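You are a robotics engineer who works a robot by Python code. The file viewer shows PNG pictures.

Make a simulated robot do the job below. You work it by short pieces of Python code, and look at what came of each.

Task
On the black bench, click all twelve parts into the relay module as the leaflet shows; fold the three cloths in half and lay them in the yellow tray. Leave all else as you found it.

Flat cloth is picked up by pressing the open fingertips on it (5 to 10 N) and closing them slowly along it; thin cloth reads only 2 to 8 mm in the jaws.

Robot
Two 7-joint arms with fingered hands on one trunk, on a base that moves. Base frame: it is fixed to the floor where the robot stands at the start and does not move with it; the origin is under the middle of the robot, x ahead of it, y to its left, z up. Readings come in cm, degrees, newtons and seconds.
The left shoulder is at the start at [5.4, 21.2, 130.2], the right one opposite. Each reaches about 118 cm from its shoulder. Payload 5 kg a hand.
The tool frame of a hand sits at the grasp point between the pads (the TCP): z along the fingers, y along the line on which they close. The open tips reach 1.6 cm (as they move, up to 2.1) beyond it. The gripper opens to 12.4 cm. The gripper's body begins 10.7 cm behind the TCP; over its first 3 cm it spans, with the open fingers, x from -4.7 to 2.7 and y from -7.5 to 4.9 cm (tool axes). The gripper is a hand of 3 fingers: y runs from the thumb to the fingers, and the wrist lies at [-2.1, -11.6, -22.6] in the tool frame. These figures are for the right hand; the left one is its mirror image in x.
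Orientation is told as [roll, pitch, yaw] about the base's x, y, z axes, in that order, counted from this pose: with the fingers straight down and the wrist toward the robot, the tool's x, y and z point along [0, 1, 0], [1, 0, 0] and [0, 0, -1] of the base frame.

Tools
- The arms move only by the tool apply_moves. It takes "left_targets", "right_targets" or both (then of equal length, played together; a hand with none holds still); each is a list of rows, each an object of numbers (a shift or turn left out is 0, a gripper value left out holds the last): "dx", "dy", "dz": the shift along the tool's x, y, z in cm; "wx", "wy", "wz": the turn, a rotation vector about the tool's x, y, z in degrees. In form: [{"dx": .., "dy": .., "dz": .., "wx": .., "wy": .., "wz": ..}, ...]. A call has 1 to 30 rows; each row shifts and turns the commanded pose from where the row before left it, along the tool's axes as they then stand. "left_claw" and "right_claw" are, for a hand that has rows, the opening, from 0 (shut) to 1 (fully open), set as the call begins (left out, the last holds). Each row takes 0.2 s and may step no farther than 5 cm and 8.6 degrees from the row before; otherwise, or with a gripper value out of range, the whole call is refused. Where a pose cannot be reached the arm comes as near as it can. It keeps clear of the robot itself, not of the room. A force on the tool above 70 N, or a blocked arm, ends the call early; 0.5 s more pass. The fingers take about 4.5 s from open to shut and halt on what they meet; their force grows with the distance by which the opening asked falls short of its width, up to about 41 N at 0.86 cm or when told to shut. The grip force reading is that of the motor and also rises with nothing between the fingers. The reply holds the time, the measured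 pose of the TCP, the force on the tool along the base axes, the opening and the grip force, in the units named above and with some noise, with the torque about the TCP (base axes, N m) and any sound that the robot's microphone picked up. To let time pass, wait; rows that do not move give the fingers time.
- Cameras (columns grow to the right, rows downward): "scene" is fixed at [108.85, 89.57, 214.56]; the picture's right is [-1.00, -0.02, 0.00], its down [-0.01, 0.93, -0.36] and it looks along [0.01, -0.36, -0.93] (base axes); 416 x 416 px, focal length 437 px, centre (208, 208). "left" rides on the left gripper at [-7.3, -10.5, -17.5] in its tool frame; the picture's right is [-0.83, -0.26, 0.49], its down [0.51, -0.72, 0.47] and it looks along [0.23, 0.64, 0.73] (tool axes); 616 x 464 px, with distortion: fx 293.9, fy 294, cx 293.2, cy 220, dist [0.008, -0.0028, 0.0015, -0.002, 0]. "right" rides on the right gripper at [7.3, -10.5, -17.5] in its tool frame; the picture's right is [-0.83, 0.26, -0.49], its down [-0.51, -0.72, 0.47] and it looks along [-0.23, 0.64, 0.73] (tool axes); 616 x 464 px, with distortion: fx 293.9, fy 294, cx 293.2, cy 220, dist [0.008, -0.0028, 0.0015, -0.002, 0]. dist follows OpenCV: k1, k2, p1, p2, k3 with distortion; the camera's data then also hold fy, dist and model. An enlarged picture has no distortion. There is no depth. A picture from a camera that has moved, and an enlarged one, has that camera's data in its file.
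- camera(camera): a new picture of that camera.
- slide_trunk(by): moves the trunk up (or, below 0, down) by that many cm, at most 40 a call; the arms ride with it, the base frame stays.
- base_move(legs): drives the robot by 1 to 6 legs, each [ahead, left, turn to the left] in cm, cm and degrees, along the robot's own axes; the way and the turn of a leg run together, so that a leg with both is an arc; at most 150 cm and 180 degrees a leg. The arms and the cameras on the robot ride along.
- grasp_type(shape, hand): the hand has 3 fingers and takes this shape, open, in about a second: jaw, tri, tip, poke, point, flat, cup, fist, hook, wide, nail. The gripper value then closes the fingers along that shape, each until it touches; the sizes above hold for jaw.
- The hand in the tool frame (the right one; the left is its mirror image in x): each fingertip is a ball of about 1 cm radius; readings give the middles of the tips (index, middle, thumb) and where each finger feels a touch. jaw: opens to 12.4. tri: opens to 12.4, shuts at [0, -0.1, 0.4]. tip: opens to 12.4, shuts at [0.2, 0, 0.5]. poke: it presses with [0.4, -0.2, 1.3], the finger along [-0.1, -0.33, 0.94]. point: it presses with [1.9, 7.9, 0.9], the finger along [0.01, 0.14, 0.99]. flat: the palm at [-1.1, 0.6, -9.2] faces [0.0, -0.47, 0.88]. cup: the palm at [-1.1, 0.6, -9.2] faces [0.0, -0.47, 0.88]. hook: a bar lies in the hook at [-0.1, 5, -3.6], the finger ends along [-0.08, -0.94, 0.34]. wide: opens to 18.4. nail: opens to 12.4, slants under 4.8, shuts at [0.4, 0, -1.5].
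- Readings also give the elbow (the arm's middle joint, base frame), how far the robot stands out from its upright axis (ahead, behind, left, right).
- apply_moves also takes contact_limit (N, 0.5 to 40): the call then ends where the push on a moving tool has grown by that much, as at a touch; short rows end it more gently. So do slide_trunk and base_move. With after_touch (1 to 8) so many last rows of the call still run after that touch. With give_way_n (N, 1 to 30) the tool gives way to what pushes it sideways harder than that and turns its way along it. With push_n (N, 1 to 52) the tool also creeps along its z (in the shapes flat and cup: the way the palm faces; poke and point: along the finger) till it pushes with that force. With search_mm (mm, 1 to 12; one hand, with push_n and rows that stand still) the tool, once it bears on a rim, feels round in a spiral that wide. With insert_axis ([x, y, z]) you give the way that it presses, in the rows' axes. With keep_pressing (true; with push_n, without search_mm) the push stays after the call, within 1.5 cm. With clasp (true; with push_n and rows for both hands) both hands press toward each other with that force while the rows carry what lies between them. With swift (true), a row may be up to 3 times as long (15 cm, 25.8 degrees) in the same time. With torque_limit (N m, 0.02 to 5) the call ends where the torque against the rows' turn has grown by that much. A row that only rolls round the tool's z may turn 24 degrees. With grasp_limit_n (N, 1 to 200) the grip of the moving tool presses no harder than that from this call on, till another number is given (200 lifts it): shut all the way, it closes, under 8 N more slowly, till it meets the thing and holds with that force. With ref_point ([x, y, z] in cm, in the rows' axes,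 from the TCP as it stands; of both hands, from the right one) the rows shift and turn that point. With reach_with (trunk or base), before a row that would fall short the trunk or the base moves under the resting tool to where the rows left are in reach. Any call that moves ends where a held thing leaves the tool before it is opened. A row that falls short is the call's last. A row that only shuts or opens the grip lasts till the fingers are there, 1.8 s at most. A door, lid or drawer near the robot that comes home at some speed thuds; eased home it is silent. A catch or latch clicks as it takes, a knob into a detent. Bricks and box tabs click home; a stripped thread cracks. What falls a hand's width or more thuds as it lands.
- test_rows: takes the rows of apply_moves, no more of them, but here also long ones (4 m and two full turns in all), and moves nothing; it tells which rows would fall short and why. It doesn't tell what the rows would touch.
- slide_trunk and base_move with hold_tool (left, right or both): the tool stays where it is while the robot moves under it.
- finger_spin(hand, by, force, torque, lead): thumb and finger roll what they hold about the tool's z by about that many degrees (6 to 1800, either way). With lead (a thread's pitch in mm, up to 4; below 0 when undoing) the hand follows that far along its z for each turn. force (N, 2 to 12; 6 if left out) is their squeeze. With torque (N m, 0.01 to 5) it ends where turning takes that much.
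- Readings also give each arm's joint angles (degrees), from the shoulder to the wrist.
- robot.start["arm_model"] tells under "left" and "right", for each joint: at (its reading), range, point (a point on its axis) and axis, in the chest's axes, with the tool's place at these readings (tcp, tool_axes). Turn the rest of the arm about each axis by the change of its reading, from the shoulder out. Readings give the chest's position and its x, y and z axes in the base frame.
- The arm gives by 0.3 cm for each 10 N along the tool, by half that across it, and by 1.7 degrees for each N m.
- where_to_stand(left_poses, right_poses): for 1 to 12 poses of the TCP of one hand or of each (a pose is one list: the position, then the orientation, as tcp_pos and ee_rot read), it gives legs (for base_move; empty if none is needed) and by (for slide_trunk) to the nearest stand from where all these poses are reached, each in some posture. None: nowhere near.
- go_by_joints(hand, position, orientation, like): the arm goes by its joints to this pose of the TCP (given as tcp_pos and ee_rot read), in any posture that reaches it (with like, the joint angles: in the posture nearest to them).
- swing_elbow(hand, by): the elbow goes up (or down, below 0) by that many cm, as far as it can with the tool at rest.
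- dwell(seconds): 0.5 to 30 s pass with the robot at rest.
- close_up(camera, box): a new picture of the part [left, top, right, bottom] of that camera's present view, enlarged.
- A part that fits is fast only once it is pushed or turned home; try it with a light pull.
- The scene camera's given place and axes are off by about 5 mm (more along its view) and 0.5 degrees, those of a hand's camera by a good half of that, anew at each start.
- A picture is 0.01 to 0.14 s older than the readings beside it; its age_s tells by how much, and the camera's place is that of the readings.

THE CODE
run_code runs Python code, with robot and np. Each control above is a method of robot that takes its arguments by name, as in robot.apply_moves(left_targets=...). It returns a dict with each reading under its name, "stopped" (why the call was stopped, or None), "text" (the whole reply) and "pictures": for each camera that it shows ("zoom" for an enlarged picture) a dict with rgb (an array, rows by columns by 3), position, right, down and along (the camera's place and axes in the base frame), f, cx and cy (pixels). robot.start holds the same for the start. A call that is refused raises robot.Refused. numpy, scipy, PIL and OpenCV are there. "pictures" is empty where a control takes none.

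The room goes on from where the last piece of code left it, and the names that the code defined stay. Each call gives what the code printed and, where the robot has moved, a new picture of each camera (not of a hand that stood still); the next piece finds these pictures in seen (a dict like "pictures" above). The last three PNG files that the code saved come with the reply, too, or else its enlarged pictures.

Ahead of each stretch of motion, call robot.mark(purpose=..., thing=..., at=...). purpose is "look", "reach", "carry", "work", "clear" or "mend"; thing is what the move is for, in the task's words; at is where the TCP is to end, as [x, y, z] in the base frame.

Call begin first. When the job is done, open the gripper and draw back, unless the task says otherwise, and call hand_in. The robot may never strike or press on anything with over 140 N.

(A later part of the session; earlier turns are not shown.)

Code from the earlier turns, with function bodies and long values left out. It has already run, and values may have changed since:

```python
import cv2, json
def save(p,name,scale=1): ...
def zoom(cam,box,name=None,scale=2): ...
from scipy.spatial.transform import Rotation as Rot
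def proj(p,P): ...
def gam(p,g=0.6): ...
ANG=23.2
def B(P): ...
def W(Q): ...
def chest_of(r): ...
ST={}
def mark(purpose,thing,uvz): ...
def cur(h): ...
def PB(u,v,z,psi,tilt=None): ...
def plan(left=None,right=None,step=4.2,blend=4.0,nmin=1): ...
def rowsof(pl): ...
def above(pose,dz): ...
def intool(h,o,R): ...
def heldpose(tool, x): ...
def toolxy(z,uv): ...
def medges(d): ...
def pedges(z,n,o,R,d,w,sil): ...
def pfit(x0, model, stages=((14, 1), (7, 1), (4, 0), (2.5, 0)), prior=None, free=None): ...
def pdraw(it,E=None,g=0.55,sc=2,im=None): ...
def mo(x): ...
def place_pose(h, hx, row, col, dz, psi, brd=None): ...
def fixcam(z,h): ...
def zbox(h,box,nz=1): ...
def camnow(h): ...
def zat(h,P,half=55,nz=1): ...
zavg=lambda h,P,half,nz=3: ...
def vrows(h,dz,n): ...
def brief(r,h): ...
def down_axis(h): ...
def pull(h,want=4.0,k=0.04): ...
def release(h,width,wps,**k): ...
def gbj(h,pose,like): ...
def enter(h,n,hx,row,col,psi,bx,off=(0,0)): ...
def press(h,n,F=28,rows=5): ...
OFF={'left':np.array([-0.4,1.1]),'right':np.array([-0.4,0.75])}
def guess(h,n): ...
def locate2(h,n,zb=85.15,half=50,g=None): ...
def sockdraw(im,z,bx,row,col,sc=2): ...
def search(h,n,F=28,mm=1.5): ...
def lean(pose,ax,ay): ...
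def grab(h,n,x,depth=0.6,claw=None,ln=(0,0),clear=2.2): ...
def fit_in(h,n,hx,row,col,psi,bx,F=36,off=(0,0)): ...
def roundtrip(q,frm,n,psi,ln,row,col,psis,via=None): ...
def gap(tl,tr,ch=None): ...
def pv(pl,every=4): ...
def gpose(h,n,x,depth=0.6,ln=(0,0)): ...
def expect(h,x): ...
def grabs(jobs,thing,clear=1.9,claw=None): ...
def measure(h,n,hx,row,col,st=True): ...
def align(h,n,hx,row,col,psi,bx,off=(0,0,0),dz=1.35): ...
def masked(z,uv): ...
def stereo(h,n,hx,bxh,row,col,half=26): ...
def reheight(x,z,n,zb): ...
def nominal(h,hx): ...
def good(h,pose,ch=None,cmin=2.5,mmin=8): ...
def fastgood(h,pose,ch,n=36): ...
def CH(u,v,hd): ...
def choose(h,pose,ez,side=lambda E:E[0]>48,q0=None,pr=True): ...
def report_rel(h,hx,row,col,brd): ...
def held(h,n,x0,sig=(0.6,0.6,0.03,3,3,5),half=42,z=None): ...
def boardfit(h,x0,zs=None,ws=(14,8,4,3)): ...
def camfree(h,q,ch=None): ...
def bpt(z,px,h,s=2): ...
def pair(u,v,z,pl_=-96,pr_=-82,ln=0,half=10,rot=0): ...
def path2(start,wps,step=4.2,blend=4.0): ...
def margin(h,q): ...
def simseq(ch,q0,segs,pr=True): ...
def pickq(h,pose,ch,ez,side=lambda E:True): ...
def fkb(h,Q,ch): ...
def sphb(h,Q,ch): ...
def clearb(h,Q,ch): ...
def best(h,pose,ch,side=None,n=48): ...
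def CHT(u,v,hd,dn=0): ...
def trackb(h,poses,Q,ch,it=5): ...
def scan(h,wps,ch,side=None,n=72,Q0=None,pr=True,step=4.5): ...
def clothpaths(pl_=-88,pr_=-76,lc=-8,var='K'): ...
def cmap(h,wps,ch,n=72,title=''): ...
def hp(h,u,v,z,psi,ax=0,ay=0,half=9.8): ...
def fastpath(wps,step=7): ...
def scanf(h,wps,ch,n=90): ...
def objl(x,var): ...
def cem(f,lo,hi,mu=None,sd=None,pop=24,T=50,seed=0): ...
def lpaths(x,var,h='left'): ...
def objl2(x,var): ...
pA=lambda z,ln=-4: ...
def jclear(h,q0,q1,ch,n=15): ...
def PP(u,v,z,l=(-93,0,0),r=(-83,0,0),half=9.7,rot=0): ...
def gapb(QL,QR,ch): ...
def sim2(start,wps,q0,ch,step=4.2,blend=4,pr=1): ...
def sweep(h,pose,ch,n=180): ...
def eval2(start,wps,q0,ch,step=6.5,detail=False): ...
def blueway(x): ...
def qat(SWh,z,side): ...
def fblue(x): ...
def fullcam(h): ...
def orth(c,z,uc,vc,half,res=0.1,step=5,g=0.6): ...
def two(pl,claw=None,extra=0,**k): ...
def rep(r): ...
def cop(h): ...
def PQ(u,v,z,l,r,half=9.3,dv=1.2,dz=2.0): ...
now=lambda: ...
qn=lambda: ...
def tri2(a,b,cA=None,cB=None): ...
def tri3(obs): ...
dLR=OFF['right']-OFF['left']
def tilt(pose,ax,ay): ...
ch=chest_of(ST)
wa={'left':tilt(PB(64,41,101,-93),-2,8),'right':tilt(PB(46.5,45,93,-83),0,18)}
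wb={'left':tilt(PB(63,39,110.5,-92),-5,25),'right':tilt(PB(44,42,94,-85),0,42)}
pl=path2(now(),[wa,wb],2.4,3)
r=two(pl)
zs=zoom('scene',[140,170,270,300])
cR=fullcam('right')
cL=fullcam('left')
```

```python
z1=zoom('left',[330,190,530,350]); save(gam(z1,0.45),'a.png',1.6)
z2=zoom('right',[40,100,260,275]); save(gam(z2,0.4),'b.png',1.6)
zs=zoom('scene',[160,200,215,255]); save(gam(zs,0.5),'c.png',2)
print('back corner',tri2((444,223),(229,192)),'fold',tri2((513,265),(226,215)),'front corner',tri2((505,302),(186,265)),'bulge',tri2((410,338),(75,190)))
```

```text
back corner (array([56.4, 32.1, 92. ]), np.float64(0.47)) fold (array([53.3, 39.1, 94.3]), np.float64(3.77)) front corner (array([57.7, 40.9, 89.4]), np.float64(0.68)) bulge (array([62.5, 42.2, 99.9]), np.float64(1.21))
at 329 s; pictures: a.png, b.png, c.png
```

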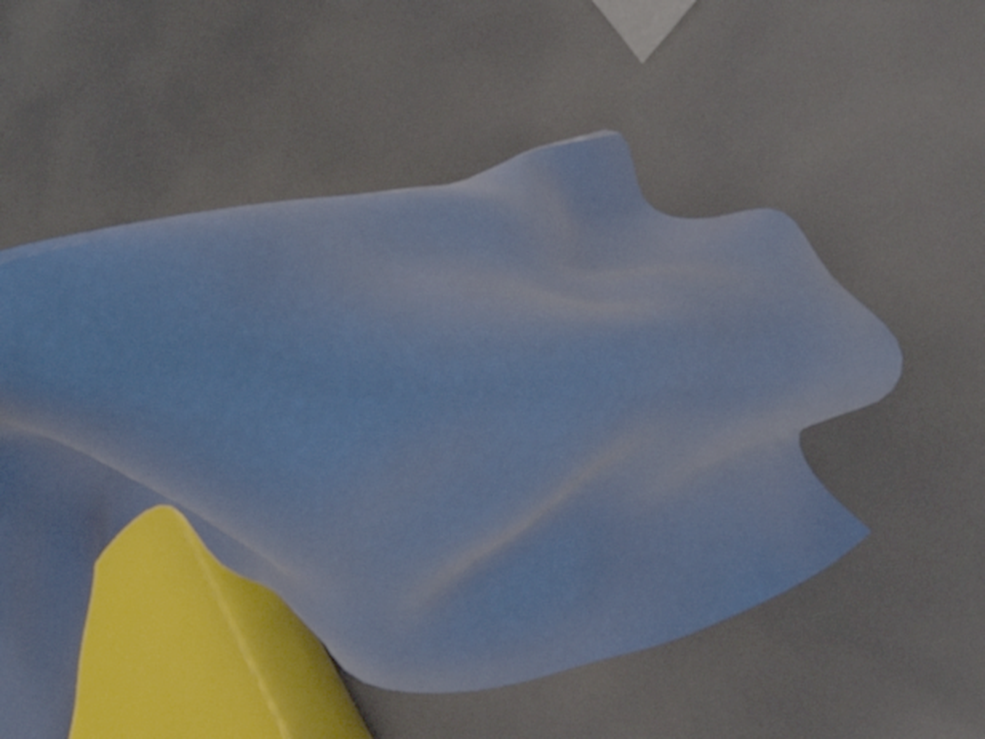

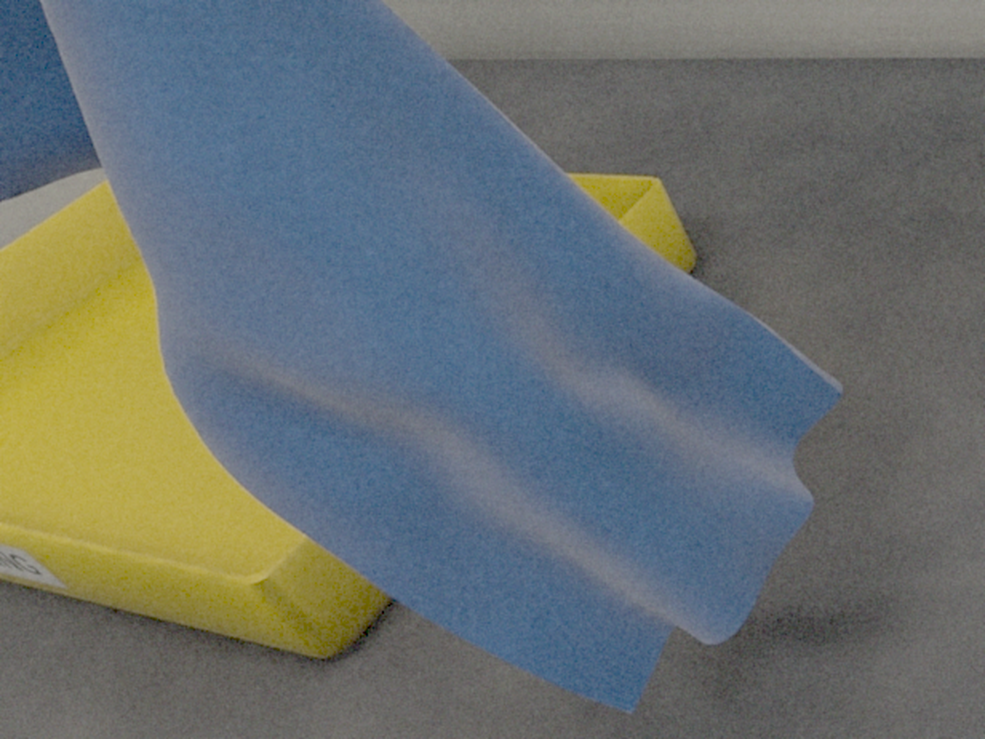

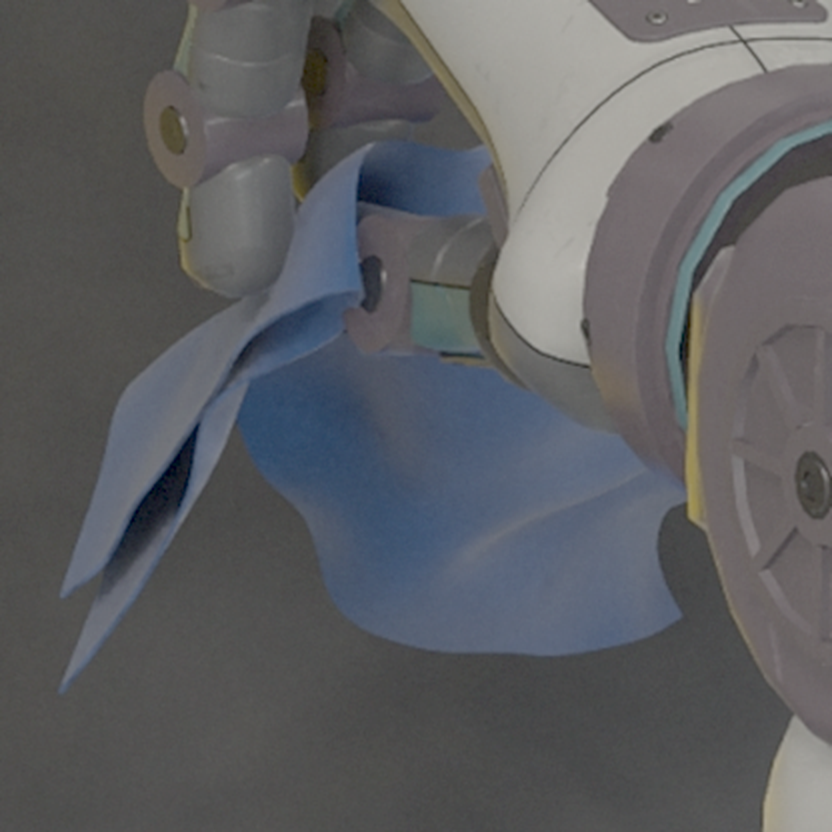

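```python
pts=[]
for nm,a,b in (('front corner',(868,532),(633,711)),('ridge1',(900,368),(722,642)),('ridge2',(780,211),(812,503)),('valley2',(665,214),(794,458)),('ridge3',(615,131),(841,390))):
    P,e=tri3([(z1,a[0]/1.6,a[1]/1.6,dLR),(z2,b[0]/1.6,b[1]/1.6,(0,0))]); pts.append(P); print(nm,P,e)
print('valley1',tri3([(z1,800/1.6,435/1.6,dLR),(zs,662/2,520/2,OFF['right'])]))
print('front corner (scene)',tri3([(z1,868/1.6,532/1.6,dLR),(zs,682/2,617/2,OFF['right'])]))
print(np.round(np.linalg.norm(np.diff(pts,axis=0),axis=1),1), np.round(np.linalg.norm(np.array(pts)-B(cur('left')[0]),axis=1),1))
```

```text
front corner [57.5 41.2 89.6] [0.19 0.19]
ridge1 [54.6 39.9 91.7] [0.07 0.07]
ridge2 [53.8 36.4 92.6] [0.21 0.21]
valley2 [55.6 34.7 92.2] [0.19 0.19]
ridge3 [55.  32.8 92.8] [0.21 0.21]
valley1 (array([57.3, 39.2, 89.5]), array([0.11, 0.11]))
front corner (scene) (array([57.7, 41.2, 89.1]), array([0.01, 0.01]))
[3.8 3.7 2.5 2.1] [21.7 20.6 20.2 20.1 20.3]
at 329 s; pictures: none, as the robot has not moved
```

```python
def curve3(cA,ptsA,cB,ptsB,offA=(0,0)):
    PB_=np.array(ptsB,float); s=np.r_[0,np.cumsum(np.linalg.norm(np.diff(PB_,axis=0),axis=1))]; t=np.linspace(0,s[-1],200); D=np.c_[np.interp(t,s,PB_[:,0]),np.interp(t,s,PB_[:,1])]; out=[]
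    for a in ptsA:
        rs=[tri3([(cA,a[0],a[1],offA),(cB,b[0],b[1],(0,0))]) for b in D[::2]]; k=np.argmin([r_[1][0] for r_ in rs]); out.append(rs[k][0]); print(np.round(a),rs[k],k)
    return np.array(out)
hemA=np.array([(868,532),(800,585),(700,630),(550,675),(420,692)])/1.6
hemB=np.array([(633,711),(570,688),(500,655),(390,600),(310,538),(250,495),(200,437),(170,380)])/1.6
curve3(z1,hemA,z2,hemB,dLR)
hemS=np.array([(682,617),(620,645),(540,655),(440,650),(360,625),(325,580),(310,520)])/2
print('with scene'); curve3(z1,hemA,zs,hemS,-OFF['left'])+np.r_[OFF['right'],0]
```

```text
[542. 332.] (array([56.8, 42.2, 92.6]), array([0., 0.])) 13
[500. 366.] (array([57.1, 43.6, 97. ]), array([0.01, 0.01])) 45
[438. 394.] (array([59.4, 42.8, 95.4]), array([0.11, 0.11])) 46
[344. 422.] (array([63.8, 41. , 92.2]), array([0.11, 0.11])) 46
[262. 432.] (array([65.7, 40.5, 94.1]), array([0., 0.])) 66
with scene
[542. 332.] (array([59.5, 38.7, 83.2]), array([0., 0.])) 22
[500. 366.] (array([59.4, 40.9, 90.3]), array([0.02, 0.02])) 14
[438. 394.] (array([60.6, 41.4, 93.1]), array([0., 0.])) 25
[344. 422.] (array([62.7, 41.4, 95.5]), array([0., 0.])) 48
[262. 432.] (array([64.1, 41.1, 97.6]), array([0.01, 0.01])) 67
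at 329 s; pictures: none, as the robot has not moved
```

```python
RBW=Rot.from_euler('z',ANG,degrees=True).as_matrix()
def PA(p,y,z):
    z=np.array(z,float); z/=np.linalg.norm(z); y=np.array(y,float); y-=z*(y@z); y/=np.linalg.norm(y)
    return W(p),RBW@np.c_[np.cross(y,z),y,z]
print(np.round(PA([0,0,0],[0,-1,0],[0,0,-1])[1]-PB(0,0,0,-90)[1],3).any())
ch=chest_of(ST)
for y,z in (((1,0,-0.15),(0,-0.7,-0.7)),((1,0,-0.3),(-0.1,-0.7,-0.7)),((1,-0.2,-0.2),(0,-0.55,-0.8)),((1,0,0),(0.1,-0.8,-0.6))):
    G=PA([60.2,40.4,93.1],y,z); pre=(G[0]-4.5*G[1][:,2],G[1]); mid=PA([52,47,96],np.array(y)+[0,-0.8,0],np.array(z)+[0.5,0.2,0])
    print(y,z,'wrist',np.round(B(G[0]+G[1]@[-2.1,-11.6,-22.6])),'cam',np.round(B(G[0]+G[1]@[7.3,-10.5,-17.5])))
    sim2(now(),[{'left':cur('left'),'right':w} for w in (mid,pre,G)],qn(),ch,step=3.5,blend=2)
```

```text
False
(1, 0, -0.15) (0, -0.7, -0.7) wrist [ 49.  54. 111.] cam [ 49.  57. 101.]
  left  clear 7.7 ('fore', 'lampH') @4/25 marg 22 j4 @17 q4 122..122 end [ 47  33 -38 122  28 -87   1] [ 68  88 108]
  right clear 4.5 ('fore', 'shelf') @24/25 marg 12 j4 @0 q4 108..132 end [  86   17 -112  108   16  -75   41] [ 17  27 127]
  gap (np.float64(1.6), 'cam', 'fore', 22)
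(1, 0, -0.3) (-0.1, -0.7, -0.7) wrist [ 52.  54. 113.] cam [ 50.  57. 103.]
  left  clear 7.7 ('fore', 'lampH') @4/25 marg 22 j4 @17 q4 122..122 end [ 47  33 -38 122  28 -87   1] [ 68  88 108]
  right clear 4.1 ('fore', 'shelf') @24/25 marg 12 j4 @0 q4 105..132 end [  88   14 -111  105   26  -76   34] [ 19  28 129]
  gap (np.float64(-1.1), 'cam', 'fore', 22)
(1, -0.2, -0.2) (0, -0.55, -0.8) wrist [ 49.  52. 113.] cam [ 50.  57. 103.]
  left  clear 7.7 ('fore', 'lampH') @9/22 marg 22 j4 @6 q4 122..122 end [ 47  33 -38 122  28 -87   1] [ 68  88 108]
  right clear 4.7 ('fore', 'shelf') @19/22 marg 12 j4 @0 q4 109..132 end [  85   20 -109  109   18  -72   50] [ 15  27 127]
  gap (np.float64(-0.9), 'cam', 'wrist', 19)
(1, 0, 0) (0.1, -0.8, -0.6) wrist [ 46.  56. 108.] cam [48. 58. 97.]
  left  clear 7.7 ('fore', 'lampH') @4/25 marg 22 j4 @17 q4 122..122 end [ 47  33 -38 122  28 -87   1] [ 68  88 108]
  right clear 6.2 ('fore', 'shelf') @24/25 marg 12 j4 @0 q4 110..132 end [  81   18 -112  110    0  -80   44] [ 16  28 124]
  gap (np.float64(5.7), 'cam', 'fore', 22)
at 329 s; pictures: none, as the robot has not moved
```

```python
G=PA([60.2,40.4,93.1],y,z); pre=(G[0]-4.5*G[1][:,2],G[1]); mid=PA([51,48,96],np.array(y)+[0,-0.8,0],np.array(z)+[0.5,0.2,0])
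pl=plan(right=[mid,pre],step=4.3,blend=3); pv(pl,every=30)
for p in pl['right'][::2]: print(np.round(B(p[0]),1),'fingers',np.round(B(p[0]+p[1]@[0,3.5,0.5]),1),'thumb',np.round(B(p[0]+p[1]@[0,-3.5,0.5]),1))
```

```text
right 20 rows; worst (6.4, 'elbow', 'shelf')
    [44.2 42.3 94. ] [ 50  45 -84 132  -8 -79 136] el [-12  31 111] err 0.0 (11.0, 'fore', 'relays')
    [59.8 44.  95.8] [  82   16 -111  114    1  -86   42] el [ 17  29 124] err 0.0 (6.4, 'elbow', 'shelf')
every row is in reach
[44.2 42.3 94. ] fingers [44.9 38.8 93.8] thumb [44.2 45.8 93.5]
[45.4 43.2 94.3] fingers [46.3 39.9 94.8] thumb [45.1 46.6 93.1]
[46.8 44.4 94.7] fingers [48.  41.3 95.9] thumb [46.1 47.3 92.8]
[48.1 45.6 95.2] fingers [49.7 43.  96.9] thumb [47.2 47.9 92.7]
[49.5 46.8 95.6] fingers [51.4 44.8 97.8] thumb [48.2 48.3 92.7]
[51.  47.8 96. ] fingers [53.2 46.5 98.4] thumb [49.4 48.5 92.9]
[53.2 47.  95.9] fingers [55.9 46.1 98. ] thumb [50.9 47.2 93.3]
[55.4 46.  95.9] fingers [58.6 45.4 97.3] thumb [52.5 45.9 93.8]
[57.6 45.  95.8] fingers [61.  44.7 96.5] thumb [54.3 44.6 94.5]
[59.4 44.1 95.8] fingers [62.9 44.  95.8] thumb [56.  43.5 95.1]
at 329 s; pictures: scene
```

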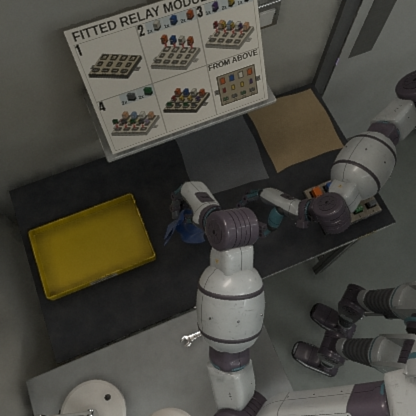

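```python
pre=(G[0]-5.3*G[1][:,2],G[1]); pl=plan(right=[mid,pre],step=4.3,blend=3)
mark('mend','blue cloth',B(G[0]))
r=robot.apply_moves(**rowsof(pl),right_claw=3.8/12.4); rep(r)
cR=fullcam('right'); cL=fullcam('left')
z1=zoom('left',[330,190,560,400]); z2=zat('right',W([58.5,41,92]),95,2)
def dots(z,P,im,sc,col=(255,0,0)):
    for q in proj(z,P): cv2.circle(im,tuple(np.round(q*sc).astype(int)),4,col,-1)
    return im
tipsG=[G[0]+G[1]@np.array(t) for t in ((0.8,2.9,0.5),(-1.6,2.9,0.5),(0,-2.9,0.4),(0,0,0.45))]
im=cv2.resize(gam(z2,0.4),None,fx=1.6,fy=1.6); save(dots(z2,tipsG,im,1.6),'b.png')
im=cv2.resize(gam(z1,0.45),None,fx=1.6,fy=1.6); save(dots(z1,[p-W([*dLR,0])+W([0,0,0]) for p in tipsG],im,1.6),'a.png')
```

```text
t 333.9 stopped None []
  left  [ 62.89  38.87 110.45] F [-0.6, 0.2, -0.8] T [-0.06, -0.13, 0.04] w 0.38 g 17.6 el [ 68.  88. 108.] [ 47  33 -38 122  28 -87   1] (6.9, 'fore', 'lampH')
        tips [[-0.92, 1.16, 0.39], [1.54, 0.24, 0.32], [-0.29, -0.57, 0.06]] touch None
  right [59.68 44.55 96.45] F [0.0, -0.4, -0.1] T [0.03, -0.03, 0.07] w 3.7 g 0.2 el [ 18.  29. 124.] [  82   16 -111  114    1  -87   43] (6.2, 'elbow', 'shelf')
        tips [[0.86, 2.97, 0.53], [-1.56, 2.89, 0.47], [-0.02, -3.0, 0.38]] touch None
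at 334 s; pictures: scene, right, b.png, a.png
```

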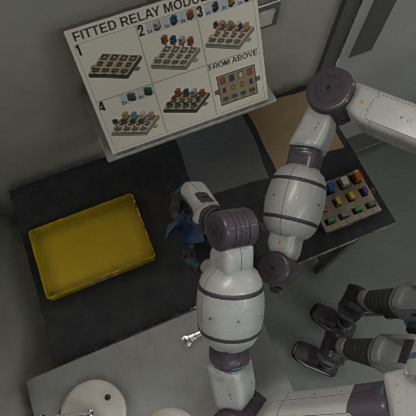

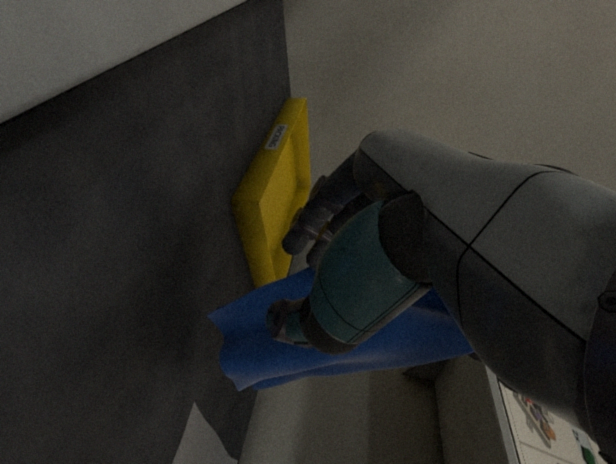

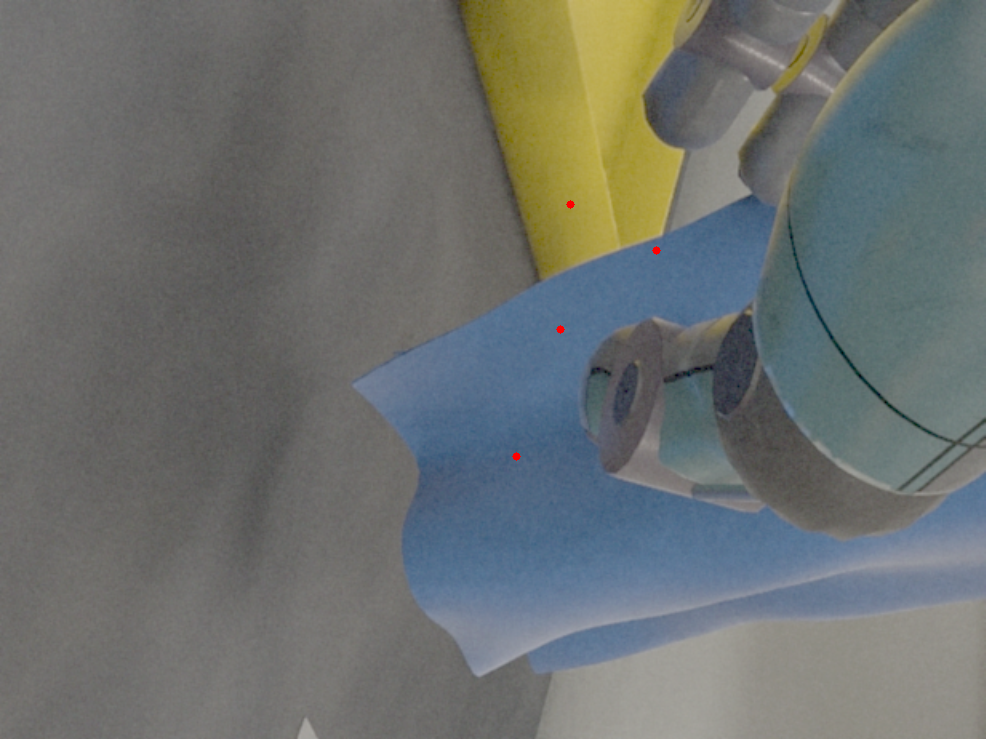

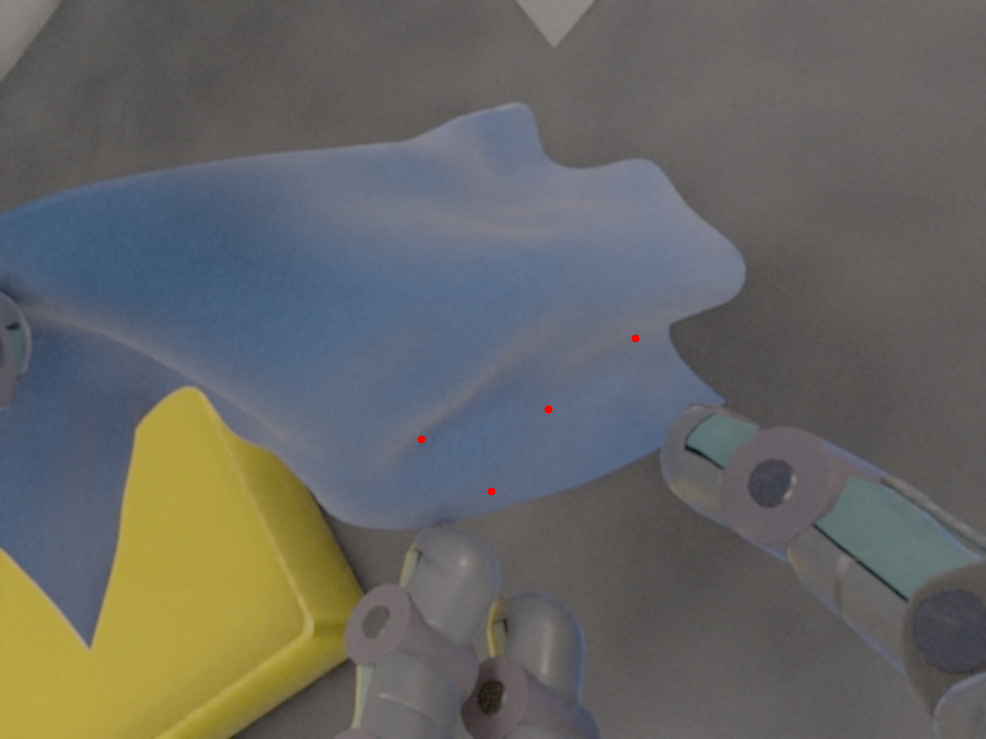

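```python
hemA=np.array([(724,400),(660,452),(560,490),(450,520),(370,528)])/1.6
hemB=np.array([(353,384),(450,332),(540,282),(640,243),(750,196),(850,160)])/1.6
Hm=curve3(z1,hemA,z2,hemB,dLR)
p,R=cur('right'); print(np.round((W(Hm)-p)@R,1))
```

```text
[452. 250.] (array([57.6, 41.2, 89.3]), array([0.09, 0.09])) 0
[412. 282.] (array([59. , 42. , 91.6]), array([0.01, 0.01])) 24
[350. 306.] (array([60.8, 42.1, 94. ]), array([0.02, 0.02])) 51
[281. 325.] (array([62.6, 42.1, 96.4]), array([0.01, 0.01])) 77
[231. 330.] (array([63.9, 41.7, 97.8]), array([0.01, 0.01])) 91
[[ 3.7 -2.8  6.7]
 [ 2.3 -1.2  4.9]
 [ 0.5  0.8  3.5]
 [-1.4  2.7  2.3]
 [-2.8  4.1  1.9]]
at 334 s; pictures: none, as the robot has not moved
```

```python
p,R=cur('right')
w_=[(p+R@np.array([1.6,0.5,1.0]),R),(p+R@np.array([1.7,0.4,6.2]),R)]
pl=plan(right=w_,step=1.3,blend=0.6); pv(pl,every=30)
r=robot.apply_moves(**rowsof(pl),right_claw=4.2/12.4); rep(r)
z1=zoom('left',[330,190,560,400]); z2=zat('right',cur('right')[0],80,2); save(np.hstack([gam(z1,0.45),gam(z2,0.4)]),'a.png',1.3)
```

```text
right 8 rows; worst (4.4, 'cam', 'counter')
    [59.8 44.6 96.1] [  82   15 -111  114    1  -87   43] el [ 18  29 124] err 0.0 (6.2, 'elbow', 'shelf')
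    [60.7 40.7 91.4] [  80   17 -113  108   -2  -80   45] el [ 17  29 122] err 0.0 (4.4, 'cam', 'counter')
every row is in reach
t 335.8 stopped None []
  left  [ 62.9   38.87 110.47] F [-0.5, 0.4, -0.8] T [-0.1, -0.13, 0.02] w 0.38 g 17.9 el [ 68.  88. 108.] [ 47  33 -38 122  28 -87   1] (6.9, 'fore', 'lampH')
        tips [[-0.92, 1.16, 0.39], [1.54, 0.24, 0.32], [-0.29, -0.57, 0.06]] touch None
  right [60.79 40.64 91.37] F [0.0, -0.2, -0.3] T [0.0, -0.04, 0.03] w 4.0 g 0.0 el [ 16.  29. 122.] [  80   17 -112  107   -2  -80   44] (4.4, 'cam', 'counter')
        tips [[0.9, 3.1, 0.48], [-1.63, 3.18, 0.57], [-0.01, -3.13, 0.42]] touch None
at 336 s; pictures: scene, right, a.png
```

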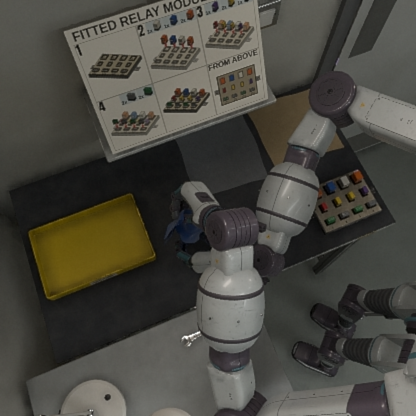

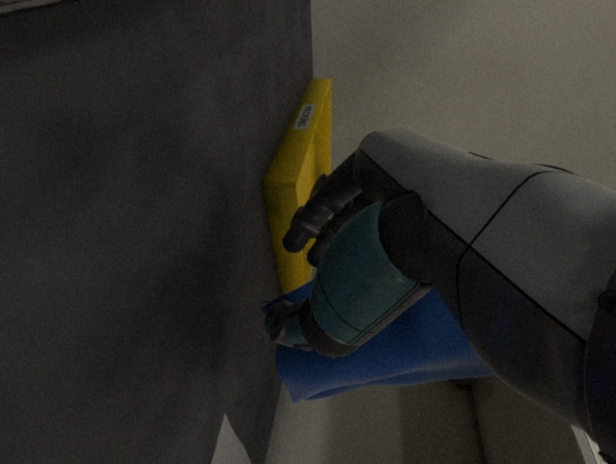

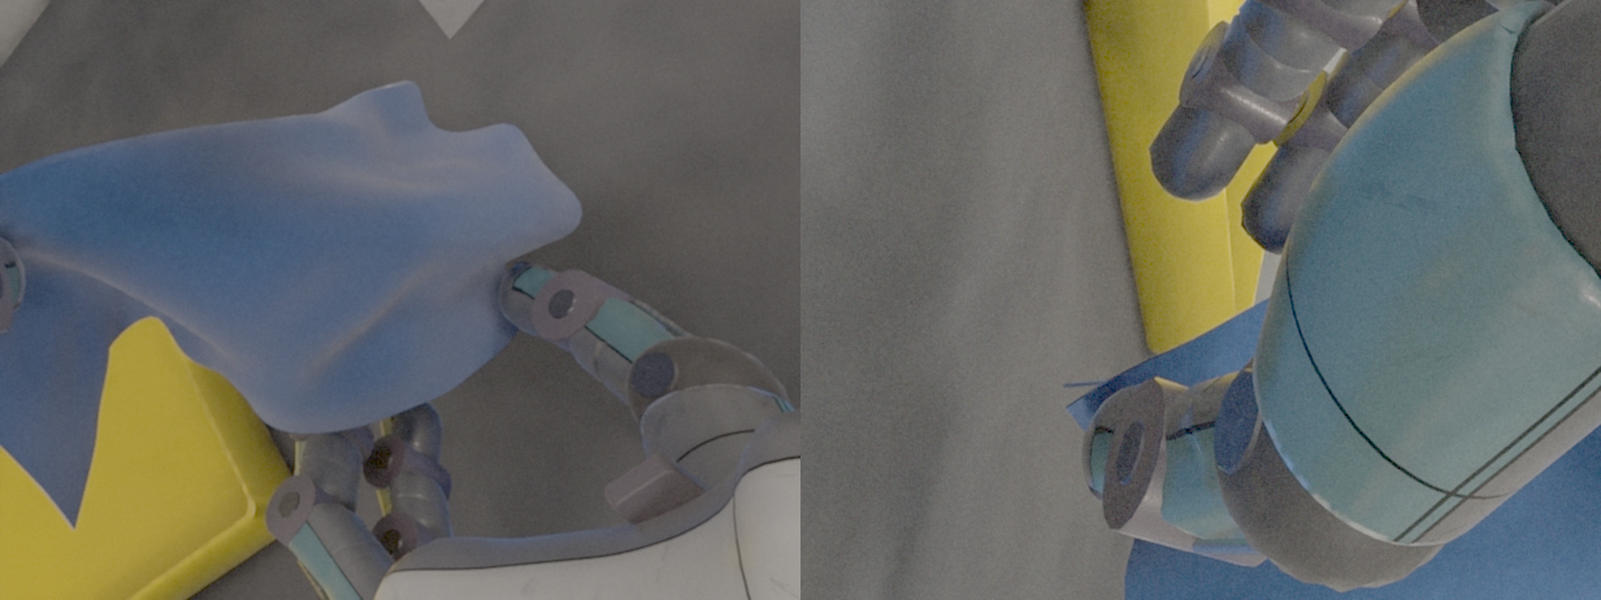

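```python
u_,v_=proj(cR,W([58.5,41,92]))[0]
def old(px): return (round(u_-126)+px[0]/1.6*252/616, round(v_-95)+px[1]/1.6*190/464)
z3=zoom('right',[250,280,310,325]); save(gam(z3,0.4),'a.png',1.3)
p,R=cur('right')
for nm,a,b in (('front corner',(353,384),(1066-801,406)),('second tip',(403,351),(1063-801,385))):
    P,e=tri3([(cR,*old(a),(0,0)),(z2,b[0]/1.3,b[1]/1.3,(0,0))]); print(nm,P,e,np.round((W(P)-p)@R,1))
```

```text
front corner [56.8 43.2 90.3] [0.06 0.06] [ 2.4 -3.9 -1.8]
second tip [60.7 37.2 88. ] [0.03 0.03] [ 0.6 -0.6  4.7]
at 336 s; pictures: a.png
```

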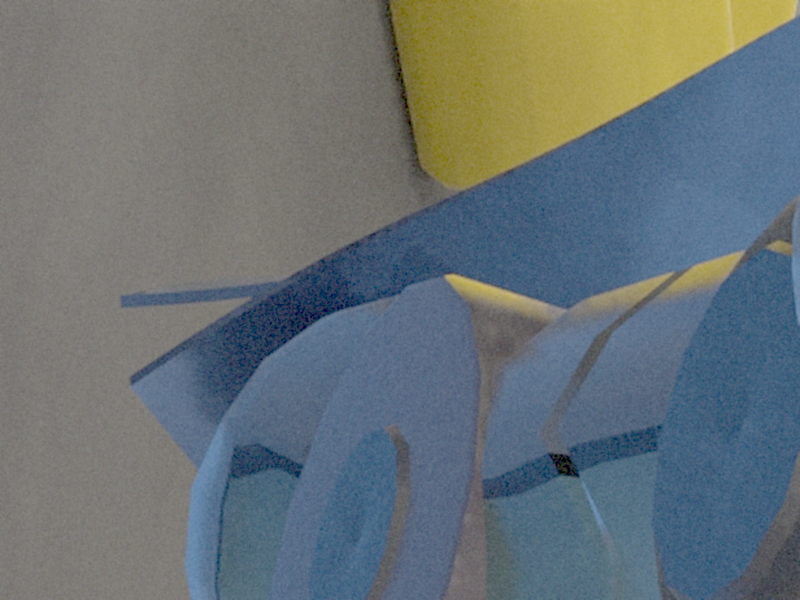

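```python
r=robot.apply_moves(right_targets=[{'dy':-0.15,'dx':-0.05,'dz':0.03}]*7+[{}]*3,right_claw=0,grasp_limit_n=16); rep(r)
z1=zoom('left',[330,190,560,400]); z2=zat('right',cur('right')[0],80,2); save(np.hstack([gam(z1,0.45),gam(z2,0.4)]),'a.png',1.3)
```

```text
t 338.5 stopped None []
  left  [ 62.9   38.87 110.47] F [-0.5, 0.2, -0.7] T [-0.06, -0.11, 0.04] w 0.38 g 17.6 el [ 68.  88. 108.] [ 47  33 -38 122  28 -87   1] (6.9, 'fore', 'lampH')
        tips [[-0.92, 1.16, 0.39], [1.54, 0.24, 0.32], [-0.29, -0.57, 0.06]] touch None
  right [59.72 40.19 91.49] F [0.4, 0.2, -0.1] T [-0.02, 0.03, -0.03] w 0.0 g 16.2 el [ 16.  28. 123.] [  80   18 -113  109   -2  -80   45] (5.0, 'cam', 'counter')
        tips [[0.87, 0.32, 0.53], [-1.5, 0.15, 0.58], [0.02, -1.03, 0.43]] touch None
at 339 s; pictures: scene, right, a.png
```

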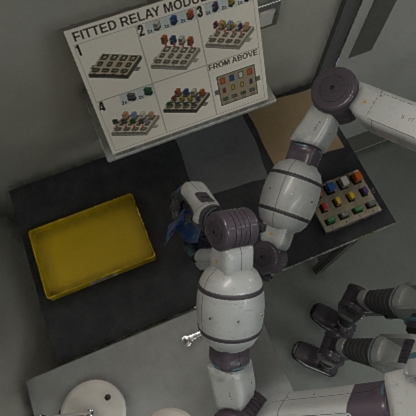

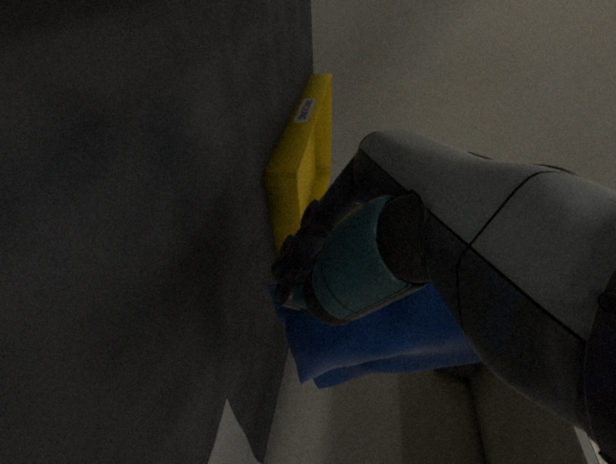

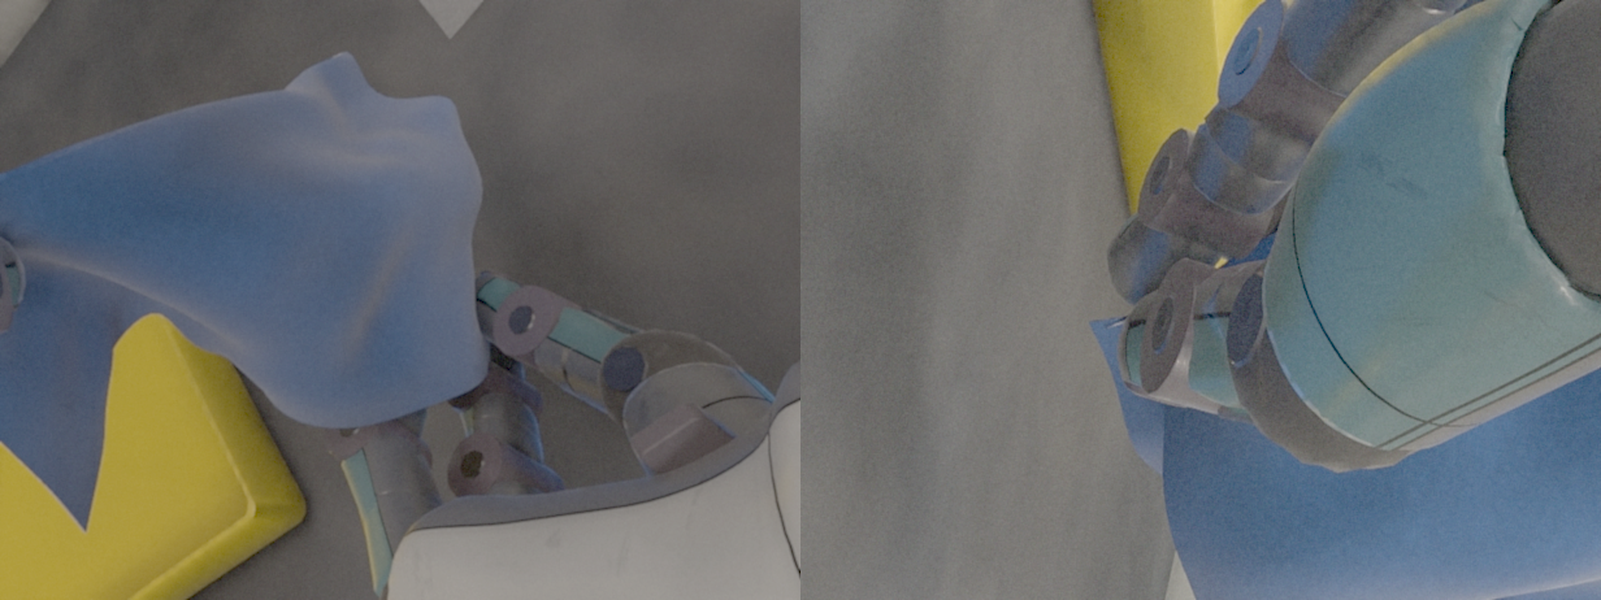

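```python
ch=chest_of(ST)
wa={'left':tilt(PB(63.8,38.3,109.5,-92),-5,15),'right':PA([52.5,40.5,97.5],(1,-0.1,-0.15),(0.1,-0.75,-0.65))}
wb={'left':tilt(PB(65,37.5,107,-92),-5,5),'right':PA([48.5,39.5,106],(1,-0.25,-0.25),(0.1,-0.7,-0.7))}
for w in (now(),wa,wb): print(np.round(np.linalg.norm(w['left'][0]-w['right'][0]),1))
sim2(now(),[wa,wb],qn(),ch,step=2.2); pl=path2(now(),[wa,wb],2.2,3); print(robot.test_rows(**rowsof(pl))['text'].split('\n')[0])
```

```text
19.3
16.6
16.7
  left  clear 7.5 ('fore', 'lampH') @7/11 marg 22 j4 @0 q4 112..122 end [ 44  32 -29 112  46 -81   0] [ 67  89 106]
  right clear 5.8 ('cam', 'counter') @0/11 marg 11 j4 @10 q4 110..133 end [  91   34 -107  133   12  -81   42] [  4  23 132]
  gap (np.float64(5.5), 'th', 'kn', 8)
every row is in reach
at 339 s; pictures: scene
```

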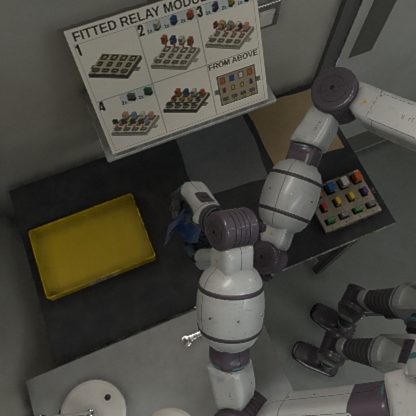

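```python
wa['right']=PA([51.5,40.5,97],(1,-0.1,-0.15),(0.1,-0.75,-0.65)); wb['right']=PA([47,39.5,106],(1,-0.25,-0.25),(0.1,-0.7,-0.7))
sim2(now(),[wa,wb],qn(),ch,step=2.2); pl=path2(now(),[wa,wb],2.2,3)
mark('mend','blue cloth',B(wb['right'][0]))
r=two(pl)
zs=zoom('scene',[140,160,280,300]); save(gam(zs),'c.png',2)
cR=fullcam('right'); cL=fullcam('left'); save(np.hstack([gam(cL,0.5),gam(cR,0.5)]),'a.png',1.3)
```

```text
left  clear 7.5 ('fore', 'lampH') @8/12 marg 22 j4 @0 q4 112..122 end [ 44  32 -29 112  46 -81   0] [ 67  89 106]
  right clear 5.7 ('cam', 'counter') @0/12 marg 9 j4 @11 q4 110..135 end [  91   36 -108  135   12  -81   42] [  3  23 132]
  gap (np.float64(6.7), 'th', 'kn', 8)
t 341.8 stopped None []
  left  [ 65.01  37.48 107.03] F [-2.3, -0.3, -0.3] T [-0.12, -0.07, 0.05] w 0.38 g 17.6 el [ 67.  89. 106.] [ 44  32 -29 112  46 -81   1] (5.3, 'fore', 'lampH')
        tips [[-0.92, 1.16, 0.39], [1.57, 0.39, 0.3], [-0.29, -0.57, 0.06]] touch None
  right [ 47.1   39.41 106.05] F [2.1, 0.7, -0.7] T [-0.03, 0.07, 0.0] w 0.0 g 15.9 el [  3.  23. 132.] [  91   36 -107  134   12  -81   42] (11.4, 'fore', 'shelf')
        tips [[0.87, 0.32, 0.53], [-1.45, 0.3, 0.49], [0.02, -1.03, 0.43]] touch None
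at 342 s; pictures: scene, right, left, c.png, a.png
```

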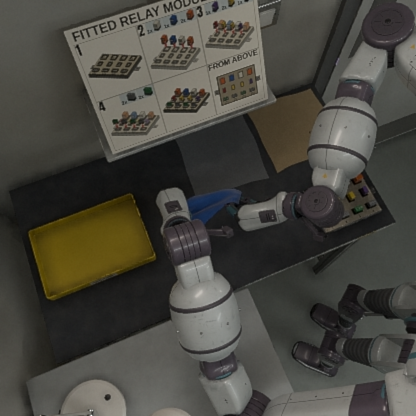

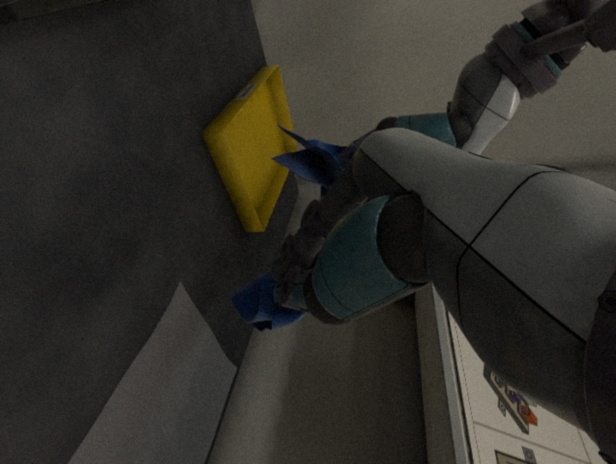

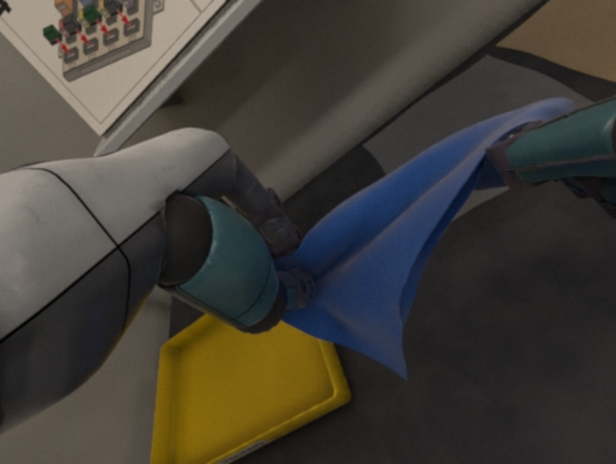

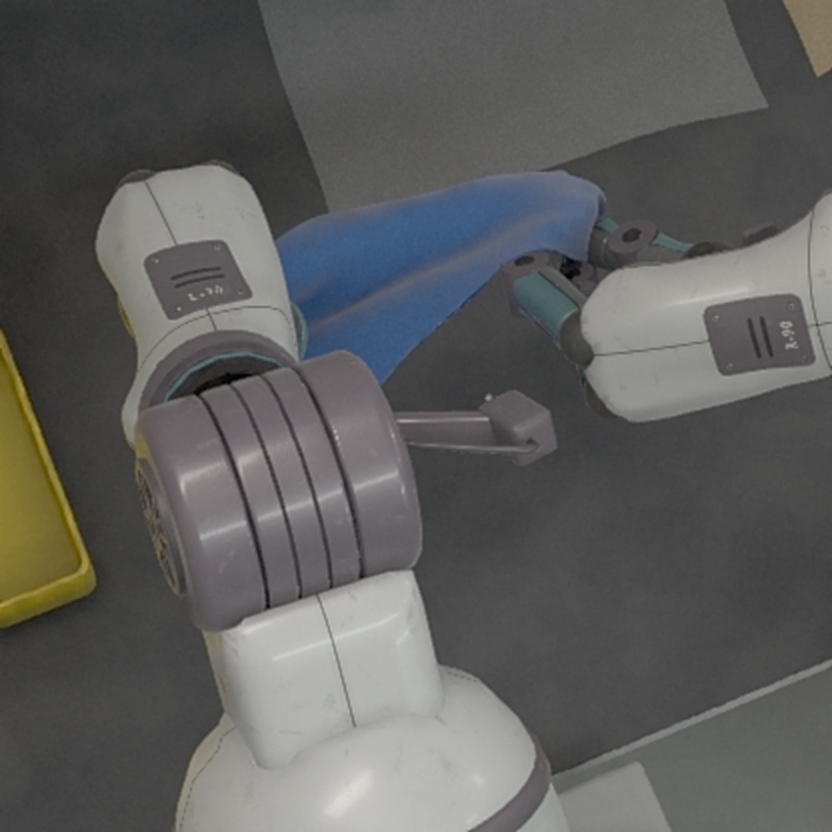

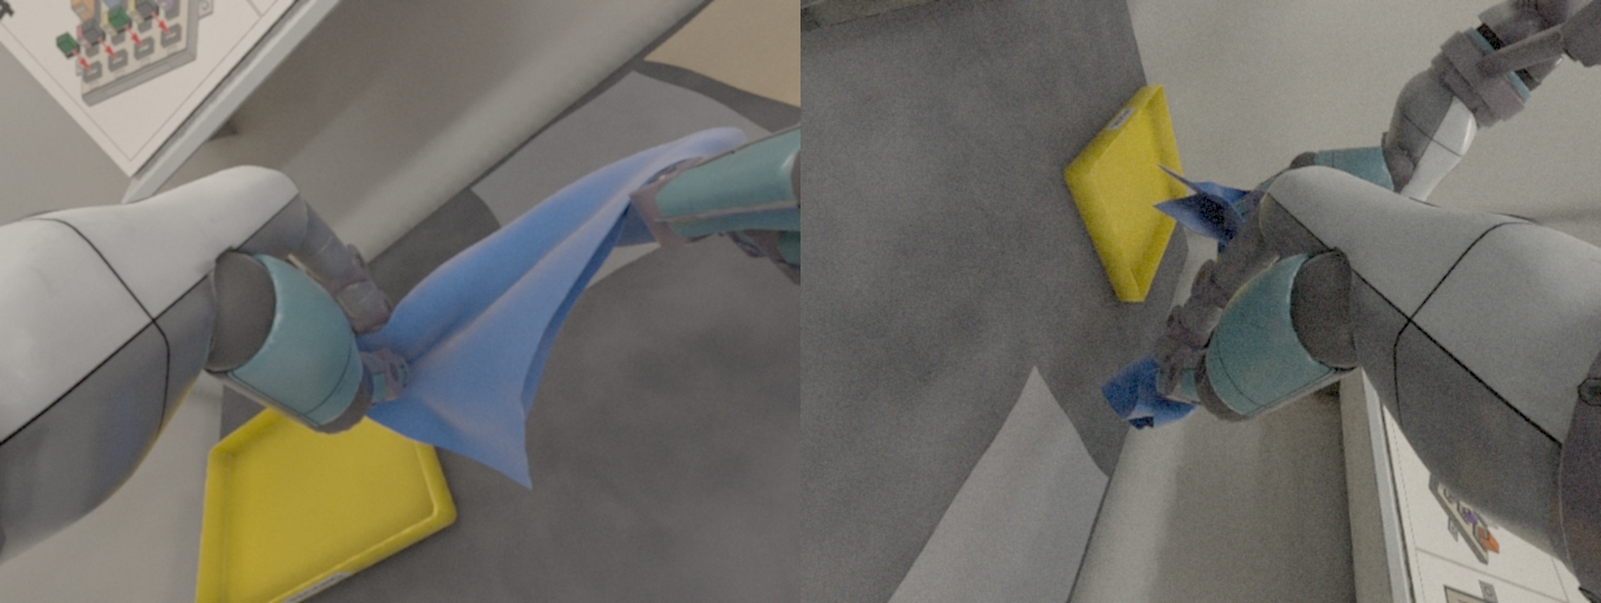

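```python
z1=zoom('left',[380,70,616,330]); save(gam(z1,0.4),'a.png',1.7)
z2=zoom('right',[215,240,335,340]); save(gam(z2,0.35),'b.png',1.5)
zs=zoom('scene',[190,170,260,240]); save(gam(zs,0.5),'c.png',2)
```

```text
at 343 s; pictures: a.png, b.png, c.png
```

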